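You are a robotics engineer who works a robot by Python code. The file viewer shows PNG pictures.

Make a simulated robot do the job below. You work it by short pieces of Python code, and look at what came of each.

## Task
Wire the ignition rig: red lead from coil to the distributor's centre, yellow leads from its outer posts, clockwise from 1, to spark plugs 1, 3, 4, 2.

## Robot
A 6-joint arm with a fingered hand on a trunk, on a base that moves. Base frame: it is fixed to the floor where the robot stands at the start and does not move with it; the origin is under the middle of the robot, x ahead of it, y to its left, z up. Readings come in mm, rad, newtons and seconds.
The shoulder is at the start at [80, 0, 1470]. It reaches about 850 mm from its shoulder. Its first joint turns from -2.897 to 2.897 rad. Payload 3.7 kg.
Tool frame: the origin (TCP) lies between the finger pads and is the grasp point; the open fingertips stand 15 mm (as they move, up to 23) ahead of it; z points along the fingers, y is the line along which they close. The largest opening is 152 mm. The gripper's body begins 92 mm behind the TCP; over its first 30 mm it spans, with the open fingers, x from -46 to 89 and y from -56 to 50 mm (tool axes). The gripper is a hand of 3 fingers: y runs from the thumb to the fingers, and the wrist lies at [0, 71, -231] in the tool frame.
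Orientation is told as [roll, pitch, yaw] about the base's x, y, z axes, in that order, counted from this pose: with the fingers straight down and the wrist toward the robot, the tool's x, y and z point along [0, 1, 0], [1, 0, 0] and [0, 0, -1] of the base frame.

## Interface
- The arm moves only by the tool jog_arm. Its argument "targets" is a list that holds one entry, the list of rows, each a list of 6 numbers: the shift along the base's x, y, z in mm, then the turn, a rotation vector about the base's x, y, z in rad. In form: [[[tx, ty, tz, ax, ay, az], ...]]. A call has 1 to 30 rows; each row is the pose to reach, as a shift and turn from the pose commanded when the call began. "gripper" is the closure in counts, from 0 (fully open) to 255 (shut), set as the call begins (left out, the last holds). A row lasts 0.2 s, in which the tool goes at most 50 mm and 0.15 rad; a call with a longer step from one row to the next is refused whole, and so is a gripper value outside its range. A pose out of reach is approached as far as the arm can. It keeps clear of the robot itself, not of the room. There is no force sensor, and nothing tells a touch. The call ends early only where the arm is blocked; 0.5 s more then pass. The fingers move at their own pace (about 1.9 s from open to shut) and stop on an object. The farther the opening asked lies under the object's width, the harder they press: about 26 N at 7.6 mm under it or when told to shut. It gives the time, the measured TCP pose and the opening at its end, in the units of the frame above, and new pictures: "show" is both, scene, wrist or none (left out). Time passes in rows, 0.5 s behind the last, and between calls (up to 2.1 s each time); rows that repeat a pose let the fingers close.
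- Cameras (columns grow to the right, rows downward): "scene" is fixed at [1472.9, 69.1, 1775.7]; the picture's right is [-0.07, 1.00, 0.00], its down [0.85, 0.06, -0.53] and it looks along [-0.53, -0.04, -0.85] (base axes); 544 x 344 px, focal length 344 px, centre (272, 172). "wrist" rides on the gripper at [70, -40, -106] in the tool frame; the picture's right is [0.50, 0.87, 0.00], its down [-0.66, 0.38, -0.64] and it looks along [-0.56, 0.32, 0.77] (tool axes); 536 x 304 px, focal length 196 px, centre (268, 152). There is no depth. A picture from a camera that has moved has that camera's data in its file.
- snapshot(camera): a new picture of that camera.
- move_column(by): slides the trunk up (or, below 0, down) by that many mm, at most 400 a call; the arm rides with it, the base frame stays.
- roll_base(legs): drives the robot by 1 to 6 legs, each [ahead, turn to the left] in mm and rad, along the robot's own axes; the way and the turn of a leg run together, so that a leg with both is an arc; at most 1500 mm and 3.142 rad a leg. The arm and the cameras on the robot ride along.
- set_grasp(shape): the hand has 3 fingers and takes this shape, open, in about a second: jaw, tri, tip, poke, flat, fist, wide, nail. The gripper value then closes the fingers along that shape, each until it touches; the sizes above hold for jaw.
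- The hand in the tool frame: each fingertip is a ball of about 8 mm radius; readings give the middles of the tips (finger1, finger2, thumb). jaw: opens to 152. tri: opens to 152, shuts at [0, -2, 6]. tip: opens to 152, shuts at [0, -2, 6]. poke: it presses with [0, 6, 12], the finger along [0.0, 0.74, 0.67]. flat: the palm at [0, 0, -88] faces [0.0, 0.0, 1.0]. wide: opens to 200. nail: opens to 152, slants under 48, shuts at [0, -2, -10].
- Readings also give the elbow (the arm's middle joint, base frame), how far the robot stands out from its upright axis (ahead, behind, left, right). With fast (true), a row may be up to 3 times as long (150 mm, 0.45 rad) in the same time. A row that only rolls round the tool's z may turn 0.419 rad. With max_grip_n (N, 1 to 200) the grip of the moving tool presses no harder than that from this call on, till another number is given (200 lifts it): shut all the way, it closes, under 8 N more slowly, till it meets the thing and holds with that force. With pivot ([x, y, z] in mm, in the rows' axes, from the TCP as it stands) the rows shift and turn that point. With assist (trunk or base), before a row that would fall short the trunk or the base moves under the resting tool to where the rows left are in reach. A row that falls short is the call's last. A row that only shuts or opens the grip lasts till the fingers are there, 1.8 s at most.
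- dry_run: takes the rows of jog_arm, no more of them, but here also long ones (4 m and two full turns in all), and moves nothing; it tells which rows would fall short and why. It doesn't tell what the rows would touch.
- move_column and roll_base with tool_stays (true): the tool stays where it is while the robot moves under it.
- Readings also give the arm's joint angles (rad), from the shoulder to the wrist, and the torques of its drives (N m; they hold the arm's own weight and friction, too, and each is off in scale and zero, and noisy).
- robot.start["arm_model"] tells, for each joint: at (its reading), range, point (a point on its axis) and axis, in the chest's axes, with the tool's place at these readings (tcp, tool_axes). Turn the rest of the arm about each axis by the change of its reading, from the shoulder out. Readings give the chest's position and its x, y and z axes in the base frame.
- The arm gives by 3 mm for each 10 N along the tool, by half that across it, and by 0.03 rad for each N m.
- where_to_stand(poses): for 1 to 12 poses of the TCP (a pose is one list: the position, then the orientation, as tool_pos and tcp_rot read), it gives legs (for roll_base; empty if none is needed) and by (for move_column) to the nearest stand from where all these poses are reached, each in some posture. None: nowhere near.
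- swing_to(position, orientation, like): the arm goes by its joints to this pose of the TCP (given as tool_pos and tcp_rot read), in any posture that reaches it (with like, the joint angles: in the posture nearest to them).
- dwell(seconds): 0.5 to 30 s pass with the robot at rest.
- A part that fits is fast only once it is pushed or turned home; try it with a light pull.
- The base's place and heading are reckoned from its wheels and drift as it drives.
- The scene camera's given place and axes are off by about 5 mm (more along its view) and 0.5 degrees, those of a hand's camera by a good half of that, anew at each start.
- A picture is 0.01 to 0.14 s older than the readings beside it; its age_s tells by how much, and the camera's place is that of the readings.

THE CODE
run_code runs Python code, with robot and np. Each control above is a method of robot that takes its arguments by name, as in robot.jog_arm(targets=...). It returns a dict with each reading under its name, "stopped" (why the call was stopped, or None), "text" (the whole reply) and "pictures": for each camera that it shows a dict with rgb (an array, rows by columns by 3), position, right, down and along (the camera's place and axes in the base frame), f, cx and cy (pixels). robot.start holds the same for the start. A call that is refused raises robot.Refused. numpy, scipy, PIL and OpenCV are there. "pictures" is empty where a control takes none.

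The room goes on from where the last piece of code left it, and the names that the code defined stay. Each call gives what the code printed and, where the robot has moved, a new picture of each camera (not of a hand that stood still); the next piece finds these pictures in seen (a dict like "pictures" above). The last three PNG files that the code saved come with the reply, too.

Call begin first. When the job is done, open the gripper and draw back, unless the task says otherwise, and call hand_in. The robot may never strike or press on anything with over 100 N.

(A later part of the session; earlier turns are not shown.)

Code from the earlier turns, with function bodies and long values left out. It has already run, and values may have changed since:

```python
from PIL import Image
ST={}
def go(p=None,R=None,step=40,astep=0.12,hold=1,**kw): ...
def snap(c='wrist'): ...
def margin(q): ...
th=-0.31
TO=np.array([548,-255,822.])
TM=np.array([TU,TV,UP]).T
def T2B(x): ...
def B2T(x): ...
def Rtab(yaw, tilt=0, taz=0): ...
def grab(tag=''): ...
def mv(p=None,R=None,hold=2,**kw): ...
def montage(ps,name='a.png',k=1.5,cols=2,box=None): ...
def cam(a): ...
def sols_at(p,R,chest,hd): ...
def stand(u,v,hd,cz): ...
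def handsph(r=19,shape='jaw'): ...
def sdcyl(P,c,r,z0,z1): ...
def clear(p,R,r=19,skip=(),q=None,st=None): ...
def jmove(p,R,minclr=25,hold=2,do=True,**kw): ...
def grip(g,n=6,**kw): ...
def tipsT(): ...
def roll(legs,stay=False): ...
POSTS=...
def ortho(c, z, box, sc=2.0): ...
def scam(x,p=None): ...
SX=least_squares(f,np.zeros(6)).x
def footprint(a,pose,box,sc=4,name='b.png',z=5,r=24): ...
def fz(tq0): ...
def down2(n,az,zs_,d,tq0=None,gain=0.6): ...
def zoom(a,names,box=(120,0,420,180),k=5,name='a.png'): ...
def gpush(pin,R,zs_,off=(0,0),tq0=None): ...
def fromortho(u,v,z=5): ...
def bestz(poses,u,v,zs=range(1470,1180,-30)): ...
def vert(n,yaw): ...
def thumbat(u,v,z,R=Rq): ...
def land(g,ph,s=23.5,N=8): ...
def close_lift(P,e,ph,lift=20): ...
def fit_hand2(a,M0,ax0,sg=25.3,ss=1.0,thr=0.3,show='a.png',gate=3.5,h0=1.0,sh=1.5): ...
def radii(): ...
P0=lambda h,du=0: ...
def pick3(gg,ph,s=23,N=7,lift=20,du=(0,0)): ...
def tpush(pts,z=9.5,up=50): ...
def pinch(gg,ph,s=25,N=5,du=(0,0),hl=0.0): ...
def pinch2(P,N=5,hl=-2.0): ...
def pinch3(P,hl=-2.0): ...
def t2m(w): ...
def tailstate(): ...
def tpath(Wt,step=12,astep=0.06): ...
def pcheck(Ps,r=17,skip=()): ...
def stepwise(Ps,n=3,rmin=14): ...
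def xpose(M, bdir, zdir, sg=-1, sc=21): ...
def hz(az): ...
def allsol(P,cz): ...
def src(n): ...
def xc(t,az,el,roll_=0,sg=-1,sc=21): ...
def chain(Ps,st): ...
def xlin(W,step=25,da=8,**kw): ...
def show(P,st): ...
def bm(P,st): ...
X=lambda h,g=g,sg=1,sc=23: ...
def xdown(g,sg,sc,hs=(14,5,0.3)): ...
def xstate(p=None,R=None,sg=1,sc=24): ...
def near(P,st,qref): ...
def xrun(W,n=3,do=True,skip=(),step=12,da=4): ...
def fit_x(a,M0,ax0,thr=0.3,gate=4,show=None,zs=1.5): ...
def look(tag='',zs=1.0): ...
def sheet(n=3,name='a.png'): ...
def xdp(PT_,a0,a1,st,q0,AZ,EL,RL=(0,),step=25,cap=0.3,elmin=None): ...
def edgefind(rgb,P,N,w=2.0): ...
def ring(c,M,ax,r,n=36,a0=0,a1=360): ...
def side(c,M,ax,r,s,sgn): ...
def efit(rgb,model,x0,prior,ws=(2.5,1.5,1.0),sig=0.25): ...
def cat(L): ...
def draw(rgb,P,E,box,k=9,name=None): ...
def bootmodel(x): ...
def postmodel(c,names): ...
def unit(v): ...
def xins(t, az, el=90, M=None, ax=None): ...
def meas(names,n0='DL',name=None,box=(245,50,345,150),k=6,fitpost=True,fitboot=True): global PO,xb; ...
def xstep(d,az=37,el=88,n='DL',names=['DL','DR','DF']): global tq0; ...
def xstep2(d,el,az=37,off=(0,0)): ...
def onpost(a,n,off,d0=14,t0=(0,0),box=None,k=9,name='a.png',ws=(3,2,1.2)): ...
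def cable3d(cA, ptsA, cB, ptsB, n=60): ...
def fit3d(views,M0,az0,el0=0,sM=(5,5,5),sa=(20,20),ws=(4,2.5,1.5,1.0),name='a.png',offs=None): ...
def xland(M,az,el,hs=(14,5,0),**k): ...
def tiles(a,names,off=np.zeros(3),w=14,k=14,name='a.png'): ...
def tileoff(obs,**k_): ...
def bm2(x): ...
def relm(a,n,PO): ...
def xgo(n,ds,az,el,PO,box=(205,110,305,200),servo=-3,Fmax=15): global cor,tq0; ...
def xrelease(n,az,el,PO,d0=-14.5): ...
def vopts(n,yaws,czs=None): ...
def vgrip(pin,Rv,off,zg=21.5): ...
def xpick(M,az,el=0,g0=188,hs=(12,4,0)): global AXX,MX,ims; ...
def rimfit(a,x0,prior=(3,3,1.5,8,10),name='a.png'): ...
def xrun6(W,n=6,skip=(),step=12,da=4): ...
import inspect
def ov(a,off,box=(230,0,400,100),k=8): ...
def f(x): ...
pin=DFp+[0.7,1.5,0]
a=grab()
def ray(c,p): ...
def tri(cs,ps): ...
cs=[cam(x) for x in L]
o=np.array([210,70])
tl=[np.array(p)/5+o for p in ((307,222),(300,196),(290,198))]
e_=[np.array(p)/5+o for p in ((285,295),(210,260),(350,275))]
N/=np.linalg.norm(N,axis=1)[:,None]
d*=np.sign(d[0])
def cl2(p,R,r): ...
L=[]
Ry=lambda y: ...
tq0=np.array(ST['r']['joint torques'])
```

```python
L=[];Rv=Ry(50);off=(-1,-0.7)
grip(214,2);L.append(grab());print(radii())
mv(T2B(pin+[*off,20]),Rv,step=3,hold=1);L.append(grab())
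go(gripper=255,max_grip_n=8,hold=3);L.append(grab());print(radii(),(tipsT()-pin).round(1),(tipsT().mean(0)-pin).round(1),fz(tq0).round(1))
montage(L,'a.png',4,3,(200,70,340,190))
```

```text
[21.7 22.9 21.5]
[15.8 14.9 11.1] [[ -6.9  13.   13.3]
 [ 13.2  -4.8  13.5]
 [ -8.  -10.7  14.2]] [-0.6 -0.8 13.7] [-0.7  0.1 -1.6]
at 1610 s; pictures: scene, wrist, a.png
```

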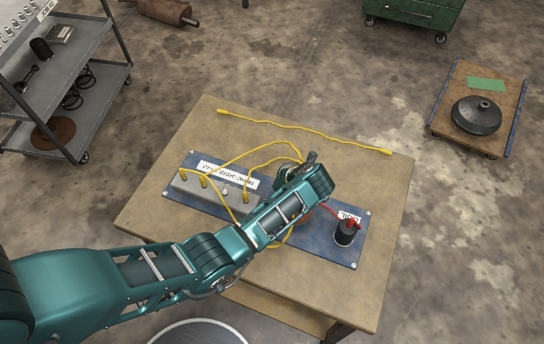

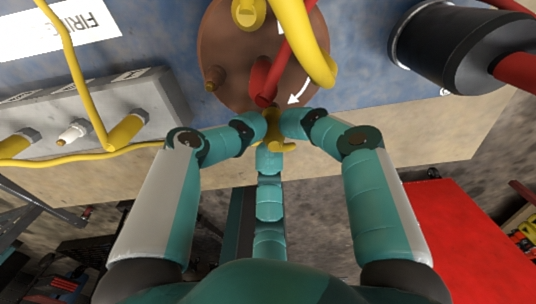

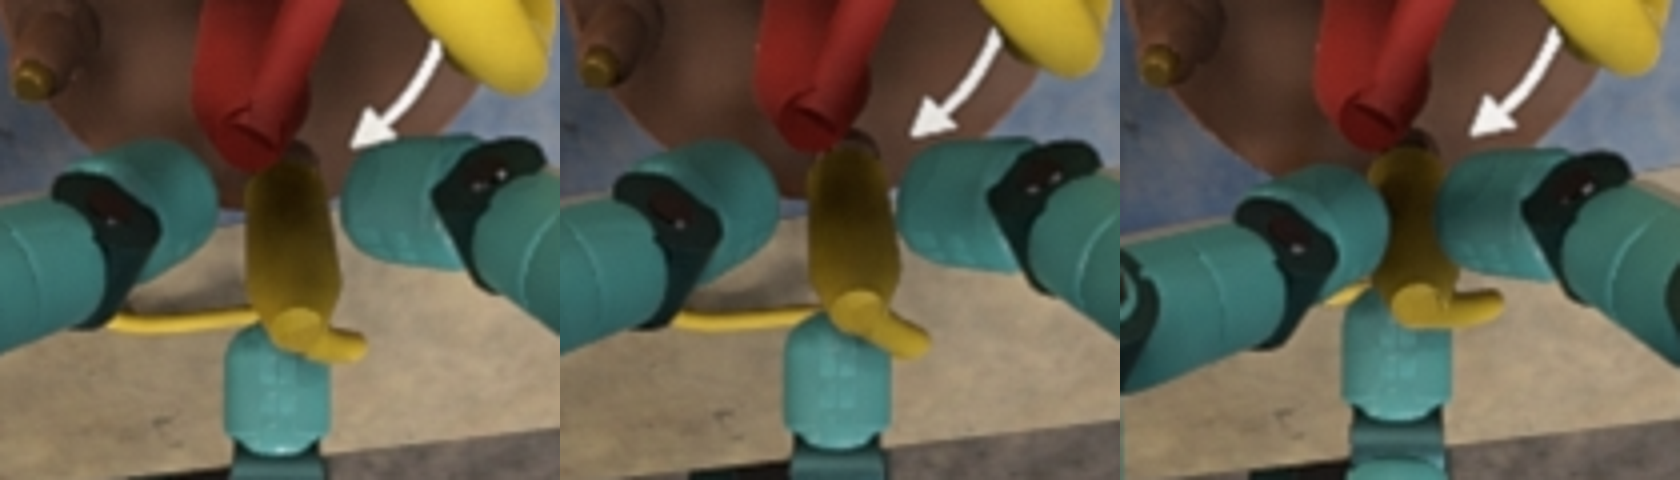

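```python
go(gripper=255,max_grip_n=14,hold=2);go(gripper=255,max_grip_n=20,hold=3);print(radii(),(tipsT().mean(0)-pin).round(1))
off=(-0.6,-0.3)
tq0=gpush(pin,Rv,[20,17,14,11,8,5,2,-1],off,None)
```

```text
[16.1 13.4 10. ] [-1.3 -0.3 14. ]
z 20 err [-0.3 -1.4  0.4] F [0. 0. 0.] tips mean [-0.9 -0.1 14.2] r [16.1 13.4 10. ]
z 17 err [-0.3 -1.4  3.8] F [-0.4 -0.6  3.7] tips mean [-0.9 -0.1 14.6] r [16.1 13.4 10. ]
z 14 err [-0.4 -1.3  6.5] F [ 0.4 -0.8  7.2] tips mean [-1.   0.1 14.3] r [16.1 13.4 10. ]
z 11 err [-0.4 -0.9  7.9] F [ 0.9 -1.3 10.4] tips mean [-1.   0.4 12.7] r [16.1 13.4 10. ]
z 8 err [-1.1 -1.6  8.9] F [ 1.7 -0.8 15.1] tips mean [-1.8 -0.3 10.7] r [16.1 13.4 10. ]
z 5 err [-1.  -1.9  9. ] F [ 0.8 -2.3 12.7] tips mean [-1.6 -0.6  7.8] r [16.1 13.4 10. ]
z 2 err [-0.2 -0.5 12.2] F [ 1.7 -2.5 16. ] tips mean [-0.9  0.8  8. ] r [16.1 13.4 10. ]
z -1 err [-1.  -1.7 15.5] F [ 2.  -2.8 19.7] tips mean [-1.5 -0.3  8.7] r [16.1 13.9 10. ]
at 1616 s; pictures: scene, wrist, a.png
```

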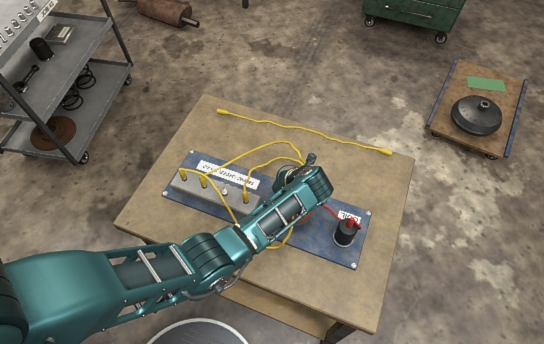

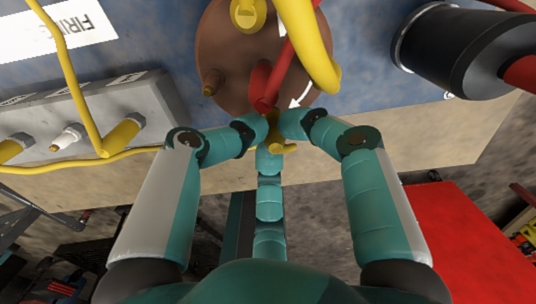

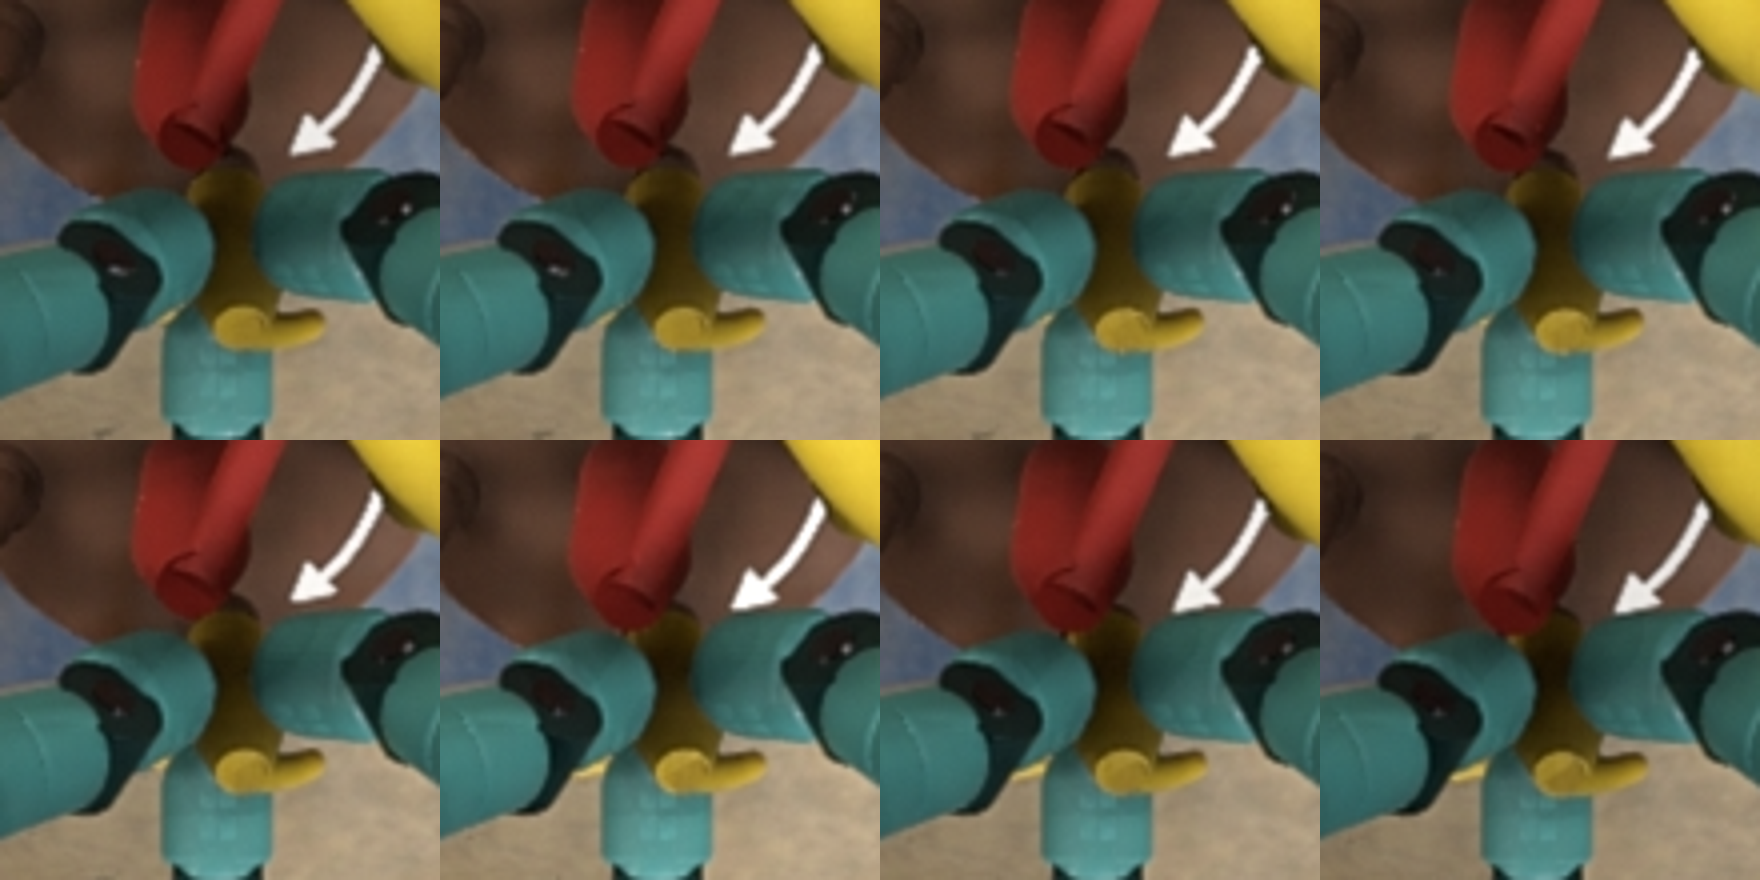

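```python
gpush(pin,Rv,[-4,6,14,19,22,14,8,14],off,tq0);
```

```text
z -4 err [-1.2 -1.7 18.2] F [ 1.8 -4.6 22.5] tips mean [-1.  -0.4  8.1] r [14.9 13.9 10. ]
z 6 err [-1.1 -1.6  8.8] F [ 0.6 -3.6 10.6] tips mean [-0.9 -0.4  8.7] r [14.9 13.9 10. ]
z 14 err [-0.2 -2.2  0.2] F [-1.6 -0.8  0.7] tips mean [-0.5 -0.7  7.7] r [15.9 13.  10. ]
z 19 err [-0.5 -1.5 -4.4] F [-3.3 -0.3 -5.8] tips mean [-0.8 -0.   8.1] r [15.9 13.  10. ]
z 22 err [ 0.1 -1.6 -5.7] F [-2.3  0.4 -7.9] tips mean [-0.2 -0.1  9.8] r [15.9 13.  10. ]
z 14 err [ 0.1 -1.5  1.8] F [-1.1 -1.3  1.1] tips mean [-0.3 -0.1  9.3] r [15.9 13.  10. ]
z 8 err [ 0.1 -0.4  8.2] F [ 0.2 -2.5  8.2] tips mean [-0.3  1.   9.7] r [15.9 13.  10. ]
z 14 err [-0.1 -0.5  2.5] F [ 1.3 -0.3  3.3] tips mean [-0.4  1.  10. ] r [15.9 13.  10. ]
at 1622 s; pictures: scene, wrist, a.png
```

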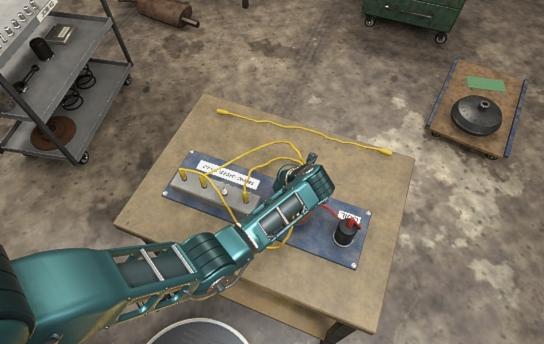

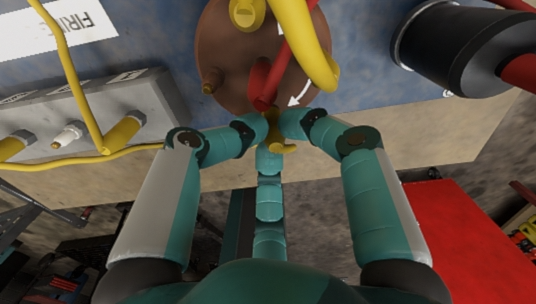

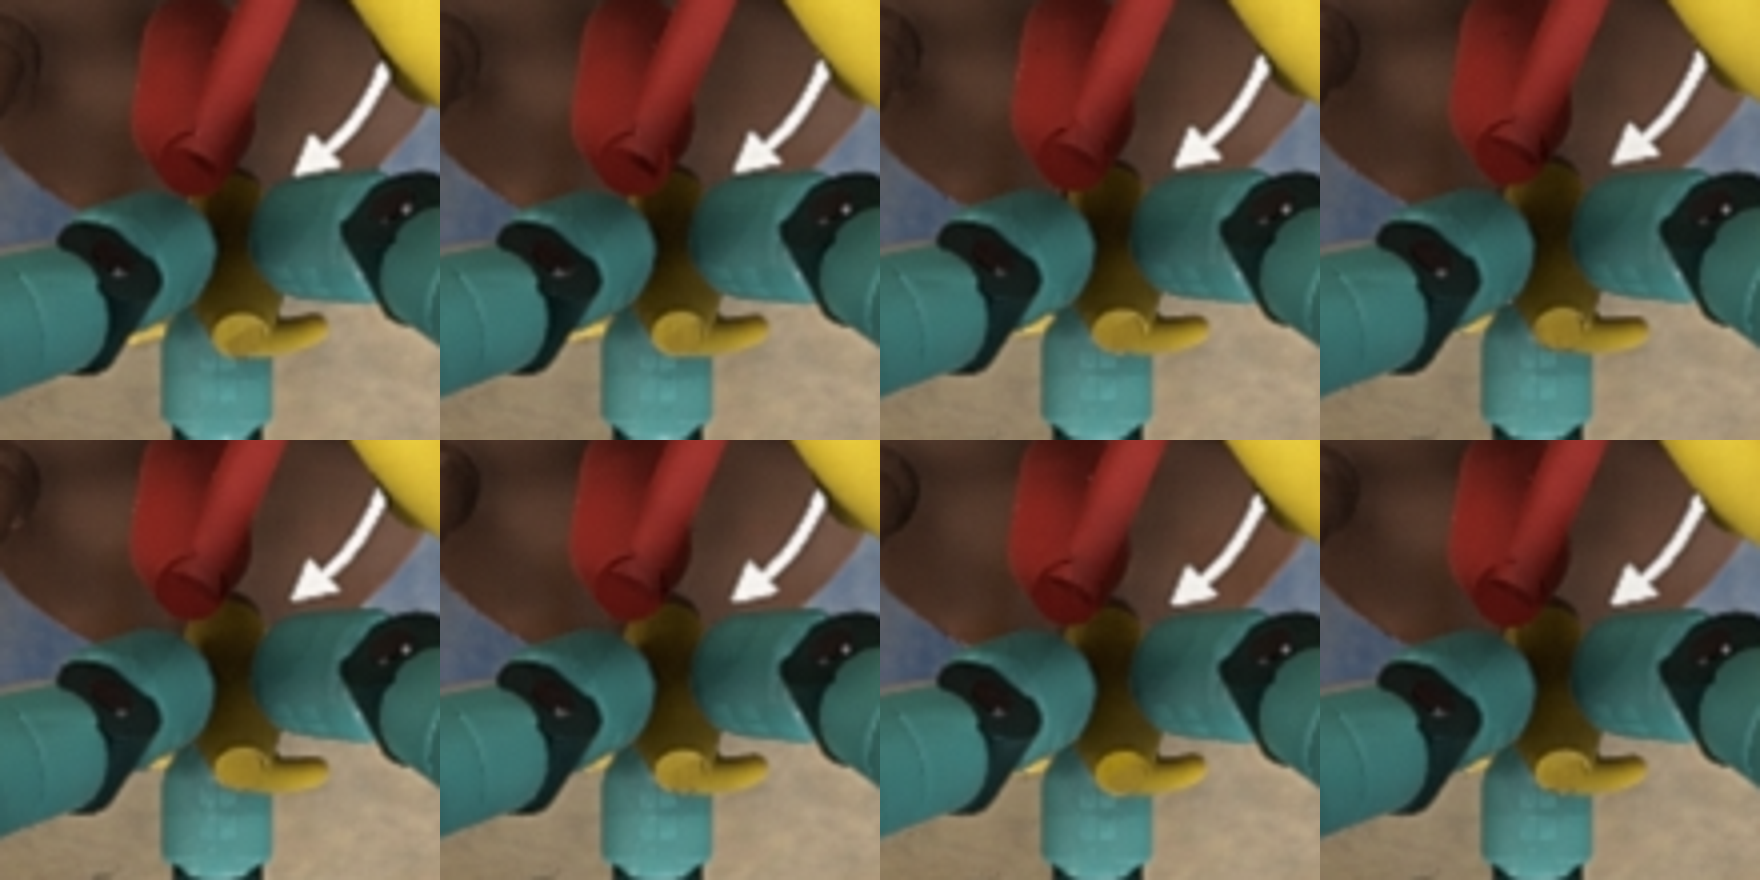

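```python
gpush(pin,Rv,[7,2,-2,6,13],off,tq0)
go(gripper=255,max_grip_n=5,hold=1);go(gripper=222,hold=1);go(gripper=204,max_grip_n=200,hold=2);print(radii())
mv(T2B(pin+[1,-2,16]),Ry(42),step=3,astep=0.05,hold=0);mv(T2B(pin+[1.5,-4,30]),Ry(34),step=4,astep=0.05,hold=0);mv(T2B(pin+[1,-3,70]),Ry(34),step=8,hold=2);a=grab()
mv(T2B(pin+[10,0,130]),Ry(40),step=12,hold=2);b=grab()
montage([a,b],'b.png',3,2,(130,0,400,190))
```

```text
z 7 err [-0.9 -1.   7.9] F [ 1.9 -0.7 10.3] tips mean [-1.2  0.4  8.4] r [15.9 13.  10. ]
z 2 err [-0.8 -0.5 11.1] F [ 0.9 -2.9 15.7] tips mean [-0.8  0.9  7.3] r [15.9 13.9 10. ]
z -2 err [-1.  -0.8 14.6] F [ 2.4 -2.9 20.3] tips mean [-1.   0.6  6.8] r [15.9 13.9 10. ]
z 6 err [-1.  -0.8  7.1] F [ 1.4 -2.7  9.7] tips mean [-1.   0.6  7.3] r [15.9 13.9 10. ]
z 13 err [-1.1 -2.1  2.3] F [ 0.2 -1.4  1.1] tips mean [-0.8 -0.5  8.9] r [15.9 14.5 10. ]
[23.5 23.  22.3]
at 1637 s; pictures: scene, wrist, a.png, b.png
```

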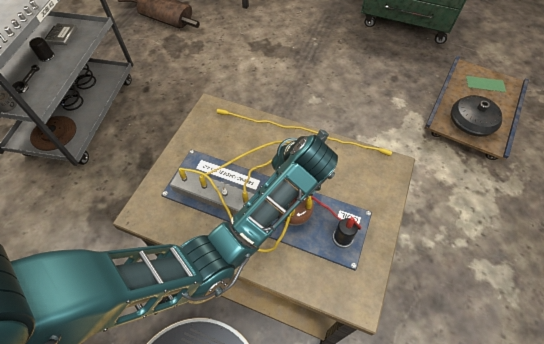

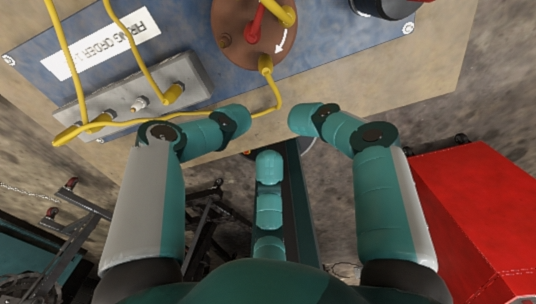

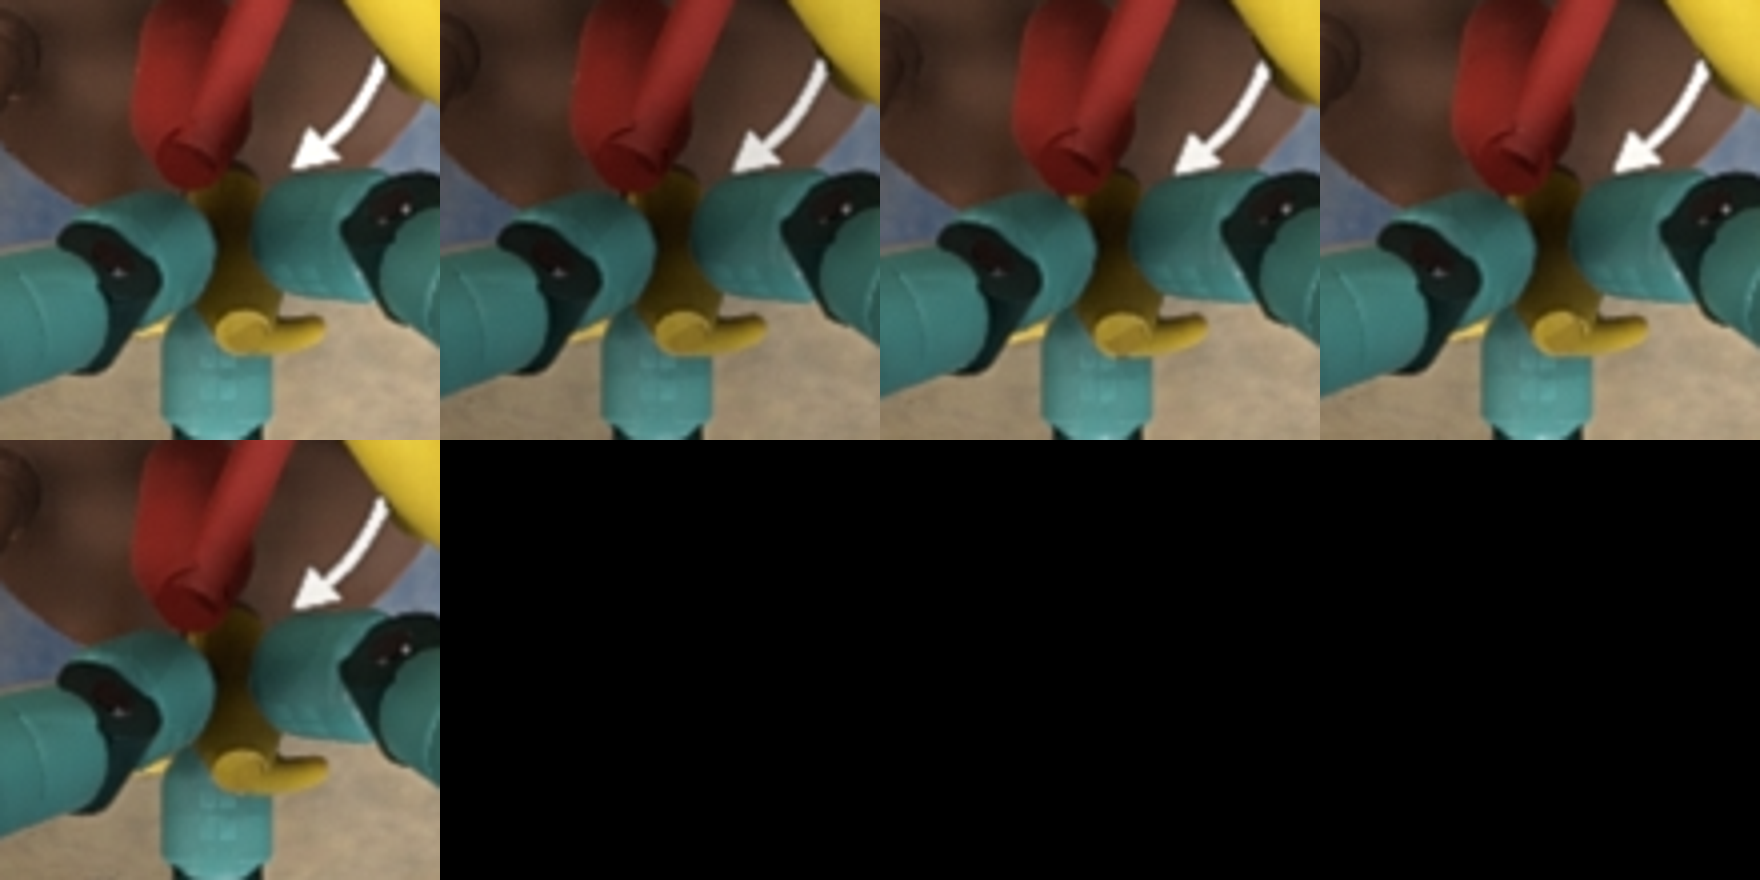

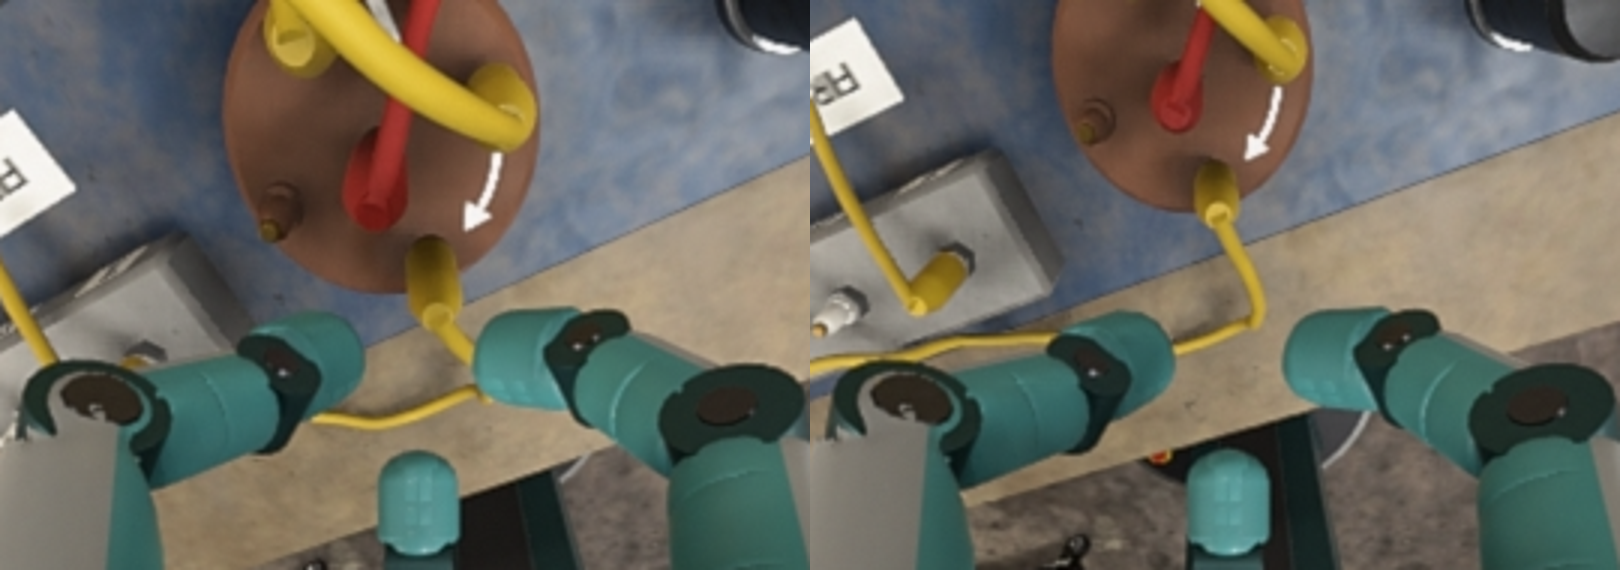

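```python
print({k:v for k,v in ST['r'].items() if k not in('pictures','text')})
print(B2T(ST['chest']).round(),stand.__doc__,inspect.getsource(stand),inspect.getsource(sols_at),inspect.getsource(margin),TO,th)
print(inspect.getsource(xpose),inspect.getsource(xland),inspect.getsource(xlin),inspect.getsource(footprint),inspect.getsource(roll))
print(robot.start['arm_model'])
```

```text
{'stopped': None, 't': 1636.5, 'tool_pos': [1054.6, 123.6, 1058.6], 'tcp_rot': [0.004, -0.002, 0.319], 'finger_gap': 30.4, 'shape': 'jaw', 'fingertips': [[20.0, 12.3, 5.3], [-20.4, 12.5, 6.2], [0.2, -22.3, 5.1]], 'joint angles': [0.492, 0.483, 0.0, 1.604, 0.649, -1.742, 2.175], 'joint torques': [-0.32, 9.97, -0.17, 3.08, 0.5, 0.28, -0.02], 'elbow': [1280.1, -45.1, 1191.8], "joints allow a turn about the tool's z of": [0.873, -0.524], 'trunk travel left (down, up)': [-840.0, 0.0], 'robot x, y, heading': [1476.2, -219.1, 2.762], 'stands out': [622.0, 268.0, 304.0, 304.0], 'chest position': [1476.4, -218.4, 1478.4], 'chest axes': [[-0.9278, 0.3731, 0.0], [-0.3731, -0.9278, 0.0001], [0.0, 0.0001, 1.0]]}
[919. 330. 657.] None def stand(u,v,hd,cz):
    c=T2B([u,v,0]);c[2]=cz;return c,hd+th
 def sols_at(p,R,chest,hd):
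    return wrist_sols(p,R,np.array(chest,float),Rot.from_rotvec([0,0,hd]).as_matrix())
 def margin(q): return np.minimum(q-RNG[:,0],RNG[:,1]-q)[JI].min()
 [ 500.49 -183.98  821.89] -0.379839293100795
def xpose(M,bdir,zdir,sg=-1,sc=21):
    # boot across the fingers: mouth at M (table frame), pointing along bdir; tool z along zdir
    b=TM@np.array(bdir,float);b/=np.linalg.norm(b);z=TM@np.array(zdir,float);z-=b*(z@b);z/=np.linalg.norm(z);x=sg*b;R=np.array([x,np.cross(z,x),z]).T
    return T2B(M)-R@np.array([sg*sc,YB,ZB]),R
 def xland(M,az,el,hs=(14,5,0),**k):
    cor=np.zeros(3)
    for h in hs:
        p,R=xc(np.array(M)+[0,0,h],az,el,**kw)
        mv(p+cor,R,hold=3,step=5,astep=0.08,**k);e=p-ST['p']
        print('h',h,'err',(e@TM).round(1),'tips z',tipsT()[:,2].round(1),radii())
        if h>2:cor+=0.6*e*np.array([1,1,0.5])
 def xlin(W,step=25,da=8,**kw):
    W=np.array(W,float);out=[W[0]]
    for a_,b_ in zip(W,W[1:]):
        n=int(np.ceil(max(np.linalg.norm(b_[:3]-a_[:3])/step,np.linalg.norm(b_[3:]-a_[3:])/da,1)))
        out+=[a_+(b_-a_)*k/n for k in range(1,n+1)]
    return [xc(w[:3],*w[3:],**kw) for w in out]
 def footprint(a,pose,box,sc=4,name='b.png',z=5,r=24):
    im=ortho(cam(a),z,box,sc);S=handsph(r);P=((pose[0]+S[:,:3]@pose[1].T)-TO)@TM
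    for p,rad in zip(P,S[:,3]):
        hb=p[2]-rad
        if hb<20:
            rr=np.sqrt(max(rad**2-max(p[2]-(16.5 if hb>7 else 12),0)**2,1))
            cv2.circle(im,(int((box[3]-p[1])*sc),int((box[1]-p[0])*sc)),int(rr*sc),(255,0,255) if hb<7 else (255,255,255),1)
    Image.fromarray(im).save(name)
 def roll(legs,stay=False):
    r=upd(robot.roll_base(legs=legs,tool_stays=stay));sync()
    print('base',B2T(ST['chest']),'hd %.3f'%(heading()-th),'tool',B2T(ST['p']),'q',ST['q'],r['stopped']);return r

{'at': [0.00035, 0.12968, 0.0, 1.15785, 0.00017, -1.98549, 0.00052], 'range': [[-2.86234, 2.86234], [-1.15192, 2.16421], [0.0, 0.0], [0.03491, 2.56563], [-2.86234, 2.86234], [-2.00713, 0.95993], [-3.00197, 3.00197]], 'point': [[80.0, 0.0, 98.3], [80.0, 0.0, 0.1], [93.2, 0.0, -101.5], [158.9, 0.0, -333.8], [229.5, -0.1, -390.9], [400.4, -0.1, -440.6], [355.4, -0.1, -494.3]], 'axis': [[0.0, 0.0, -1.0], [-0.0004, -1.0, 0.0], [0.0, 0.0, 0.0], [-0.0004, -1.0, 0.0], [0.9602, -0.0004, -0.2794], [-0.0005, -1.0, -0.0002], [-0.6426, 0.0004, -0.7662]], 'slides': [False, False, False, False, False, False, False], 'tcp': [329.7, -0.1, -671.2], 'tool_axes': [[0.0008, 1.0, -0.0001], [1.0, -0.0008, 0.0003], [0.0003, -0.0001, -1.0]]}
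at 1637 s; pictures: none, as the robot has not moved
```

```python
def ray1(c,p):return unit(np.array(c['along'])+np.array(c['right'])*(p[0]-c['cx'])/c['f']+np.array(c['down'])*(p[1]-c['cy'])/c['f'])
def ray(c,u,v=None):
    if v is None:return ray1(c,u)
    return np.array(c['position'],float),ray1(c,(u,v))
import types
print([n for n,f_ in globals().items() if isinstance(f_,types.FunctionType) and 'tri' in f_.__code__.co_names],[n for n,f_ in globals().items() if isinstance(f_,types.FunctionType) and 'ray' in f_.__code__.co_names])
CV=[grab()]
for t,y in (((400,470,260),50),((400,380,270),50),((400,280,270),30),((480,200,270),0)):
    jmove(T2B(t),Ry(y),gripper=60);CV.append(grab())
montage(CV[1:],'a.png',1.7,2)
sc_=scam(SX,snap('scene'));Image.fromarray(ortho(sc_,-822,(-1300,1500,-1500,1000),0.45)).save('b.png')
```

```text
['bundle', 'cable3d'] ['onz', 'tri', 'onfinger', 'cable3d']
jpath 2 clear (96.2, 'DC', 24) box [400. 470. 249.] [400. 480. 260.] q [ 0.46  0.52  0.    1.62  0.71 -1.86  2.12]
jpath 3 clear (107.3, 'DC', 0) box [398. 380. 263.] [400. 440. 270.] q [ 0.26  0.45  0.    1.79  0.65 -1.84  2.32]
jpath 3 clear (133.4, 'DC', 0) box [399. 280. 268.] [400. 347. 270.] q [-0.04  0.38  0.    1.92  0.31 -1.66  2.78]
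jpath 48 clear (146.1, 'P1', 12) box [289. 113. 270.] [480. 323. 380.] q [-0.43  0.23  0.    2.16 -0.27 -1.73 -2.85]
at 1651 s; pictures: scene, wrist, a.png, b.png
```

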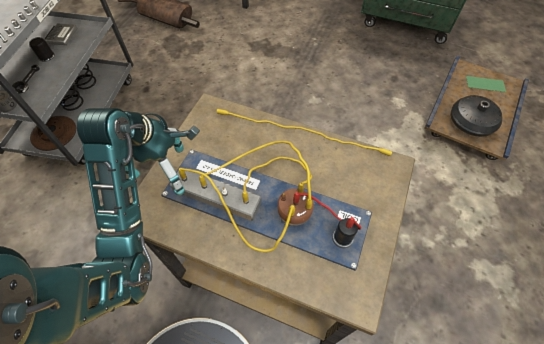

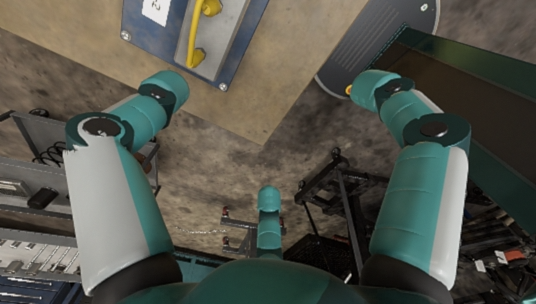

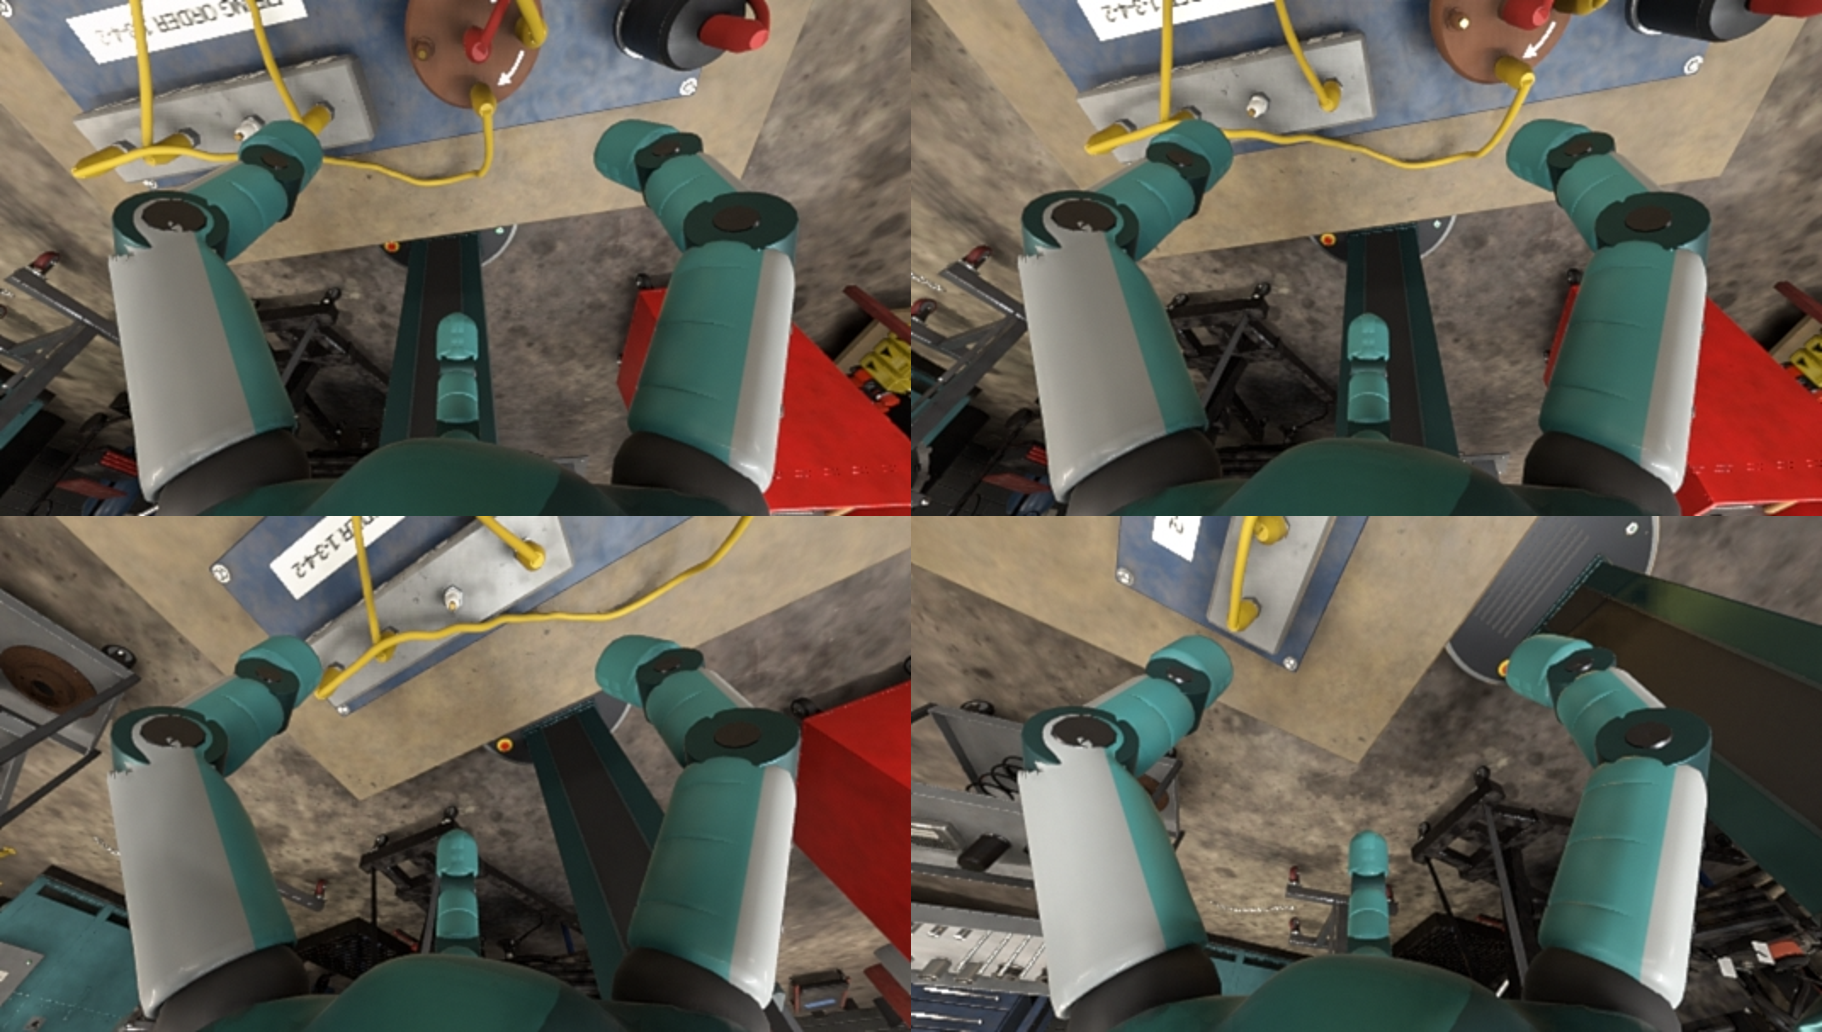

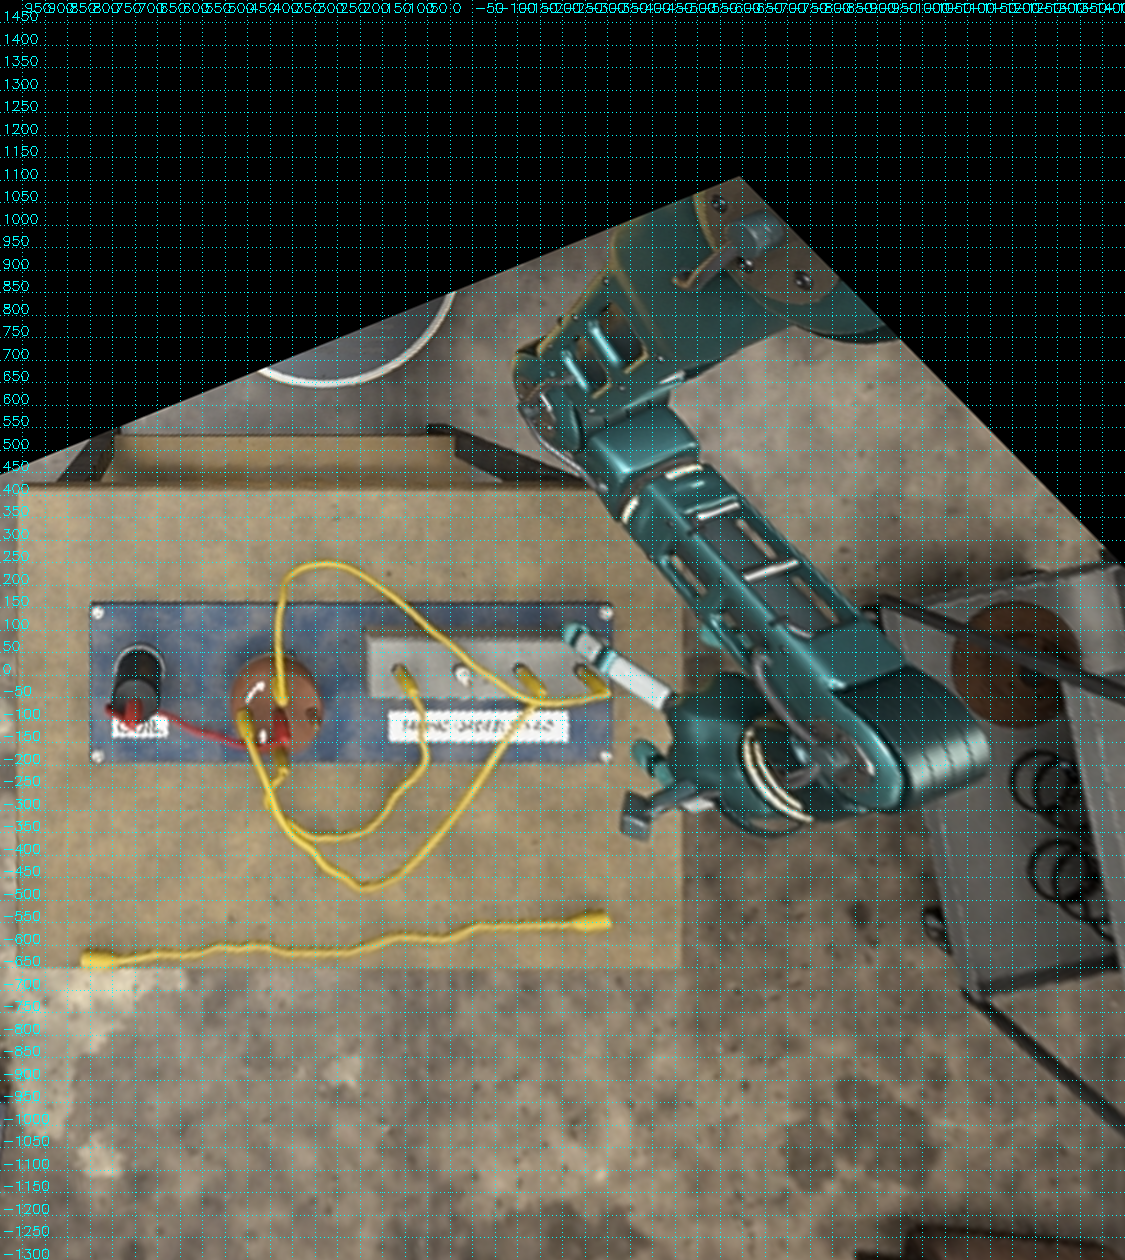

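```python
Image.fromarray(np.hstack([ortho(cam(CV[i]),-822,(-700,1700,-1500,400),0.4) for i in (3,4)])).save('a.png')
def feas(P,st):
    so=[(round(float(min(margin(q),abs(q[5])-.1)),2),q) for q in sols_at(*P,*st) if abs(q[0])<2.2 and q[5]<0]
    return max(so,key=lambda s:s[0]) if so else (None,None)
P2p=np.array(POSTS['P2']);DRp=np.array(POSTS['DR'])
for u0 in (200,300,400):
  for cz in (1250,1350,1450):
    st=stand(u0,-315,np.pi/2,cz);o=[]
    for sg in (-1,1):
        k=dict(sg=sg,sc=22)
        o.append(('sg',sg,'pickR',feas(xc([66,88,8],265,0,**k),st)[0],'P2',[feas(xc(P2p,a_,86,**k),st)[0] for a_ in (-45,-30,-15)],'DR',[feas(xc(DRp,a_,86,**k),st)[0] for a_ in (-60,-45,-30)],'pickL',[feas(xc([100,v_,8],90,0,**k),st)[0] for v_ in (250,320)]))
    print(u0,cz,*o,sep='\n   ')
for sg in (-1,1):
    k=dict(sg=sg,sc=22)
    print(sg,'P2',[(a_,clear(*xc(P2p-[0,0,16],a_,87,**k),18,skip=('P2',))[:2]) for a_ in (-50,-40,-30,-20,-10,0,10)])
    print(sg,'DR',[(a_,clear(*xc(DRp-[0,0,16],a_,87,**k),18,skip=('DR',))[:2]) for a_ in (-110,-100,-90,-80,-70,-60,-50,-40,-30,-20)])
```

```text
200
   1250
   ('sg', -1, 'pickR', 0.07, 'P2', [None, None, None], 'DR', [None, None, None], 'pickL', [None, 0.17])
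   ('sg', 1, 'pickR', None, 'P2', [0.02, None, None], 'DR', [0.13, None, None], 'pickL', [0.12, 0.29])
200
   1350
   ('sg', -1, 'pickR', 0.35, 'P2', [None, None, None], 'DR', [None, None, None], 'pickL', [0.2, None])
   ('sg', 1, 'pickR', None, 'P2', [0.28, None, None], 'DR', [None, None, None], 'pickL', [0.38, 0.39])
200
   1450
   ('sg', -1, 'pickR', 0.65, 'P2', [None, None, None], 'DR', [None, None, None], 'pickL', [None, None])
   ('sg', 1, 'pickR', 0.19, 'P2', [None, None, None], 'DR', [None, None, None], 'pickL', [0.46, None])
300
   1250
   ('sg', -1, 'pickR', 0.23, 'P2', [None, None, None], 'DR', [None, None, None], 'pickL', [None, None])
   ('sg', 1, 'pickR', None, 'P2', [0.22, 0.01, None], 'DR', [0.09, None, None], 'pickL', [0.28, 0.45])
300
   1350
   ('sg', -1, 'pickR', 0.53, 'P2', [None, None, None], 'DR', [None, None, None], 'pickL', [None, None])
   ('sg', 1, 'pickR', None, 'P2', [0.12, 0.24, None], 'DR', [None, None, None], 'pickL', [0.55, None])
300
   1450
   ('sg', -1, 'pickR', 0.84, 'P2', [None, None, None], 'DR', [None, None, None], 'pickL', [None, None])
   ('sg', 1, 'pickR', 0.35, 'P2', [None, None, None], 'DR', [None, None, None], 'pickL', [None, None])
400
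   1250
   ('sg', -1, 'pickR', 0.41, 'P2', [0.05, None, None], 'DR', [None, None, None], 'pickL', [None, None])
   ('sg', 1, 'pickR', None, 'P2', [0.41, 0.16, None], 'DR', [0.17, 0.17, 0.01], 'pickL', [0.47, 0.25])
400
   1350
   ('sg', -1, 'pickR', 0.71, 'P2', [None, None, None], 'DR', [None, None, None], 'pickL', [None, None])
   ('sg', 1, 'pickR', None, 'P2', [0.1, 0.12, 0.28], 'DR', [0.19, None, None], 'pickL', [0.71, None])
400
   1450
   ('sg', -1, 'pickR', 0.85, 'P2', [None, None, None], 'DR', [None, None, None], 'pickL', [None, None])
   ('sg', 1, 'pickR', None, 'P2', [0.38, None, None], 'DR', [None, None, None], 'pickL', [None, None])
-1 P2 [(-50, (-15.7, 'P3')), (-40, (-13.5, 'P3')), (-30, (-2.6, 'P3')), (-20, (-1.4, 'block')), (-10, (-1.5, 'block')), (0, (-3.4, 'block')), (10, (-6.3, 'block'))]
-1 DR [(-110, (-18.9, 'P3')), (-100, (-41.7, 'P3')), (-90, (-20.9, 'P3')), (-80, (-21.8, 'P1')), (-70, (-23.6, 'P1')), (-60, (-12.9, 'P1')), (-50, (-6.0, 'P1')), (-40, (-6.5, 'cap')), (-30, (-6.5, 'cap')), (-20, (-10.6, 'cap'))]
1 P2 [(-50, (-13.2, 'block')), (-40, (-13.2, 'block')), (-30, (-13.2, 'block')), (-20, (-9.2, 'block')), (-10, (-6.3, 'block')), (0, (-3.4, 'block')), (10, (-1.5, 'block'))]
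1 DR [(-110, (-12.2, 'block')), (-100, (-22.8, 'block')), (-90, (-22.8, 'block')), (-80, (-22.8, 'block')), (-70, (-34.1, 'P3')), (-60, (-39.1, 'P3')), (-50, (-4.3, 'P1')), (-40, (3.6, 'cap')), (-30, (2.3, 'DF')), (-20, (-4.0, 'DF'))]
at 1651 s; pictures: a.png
```

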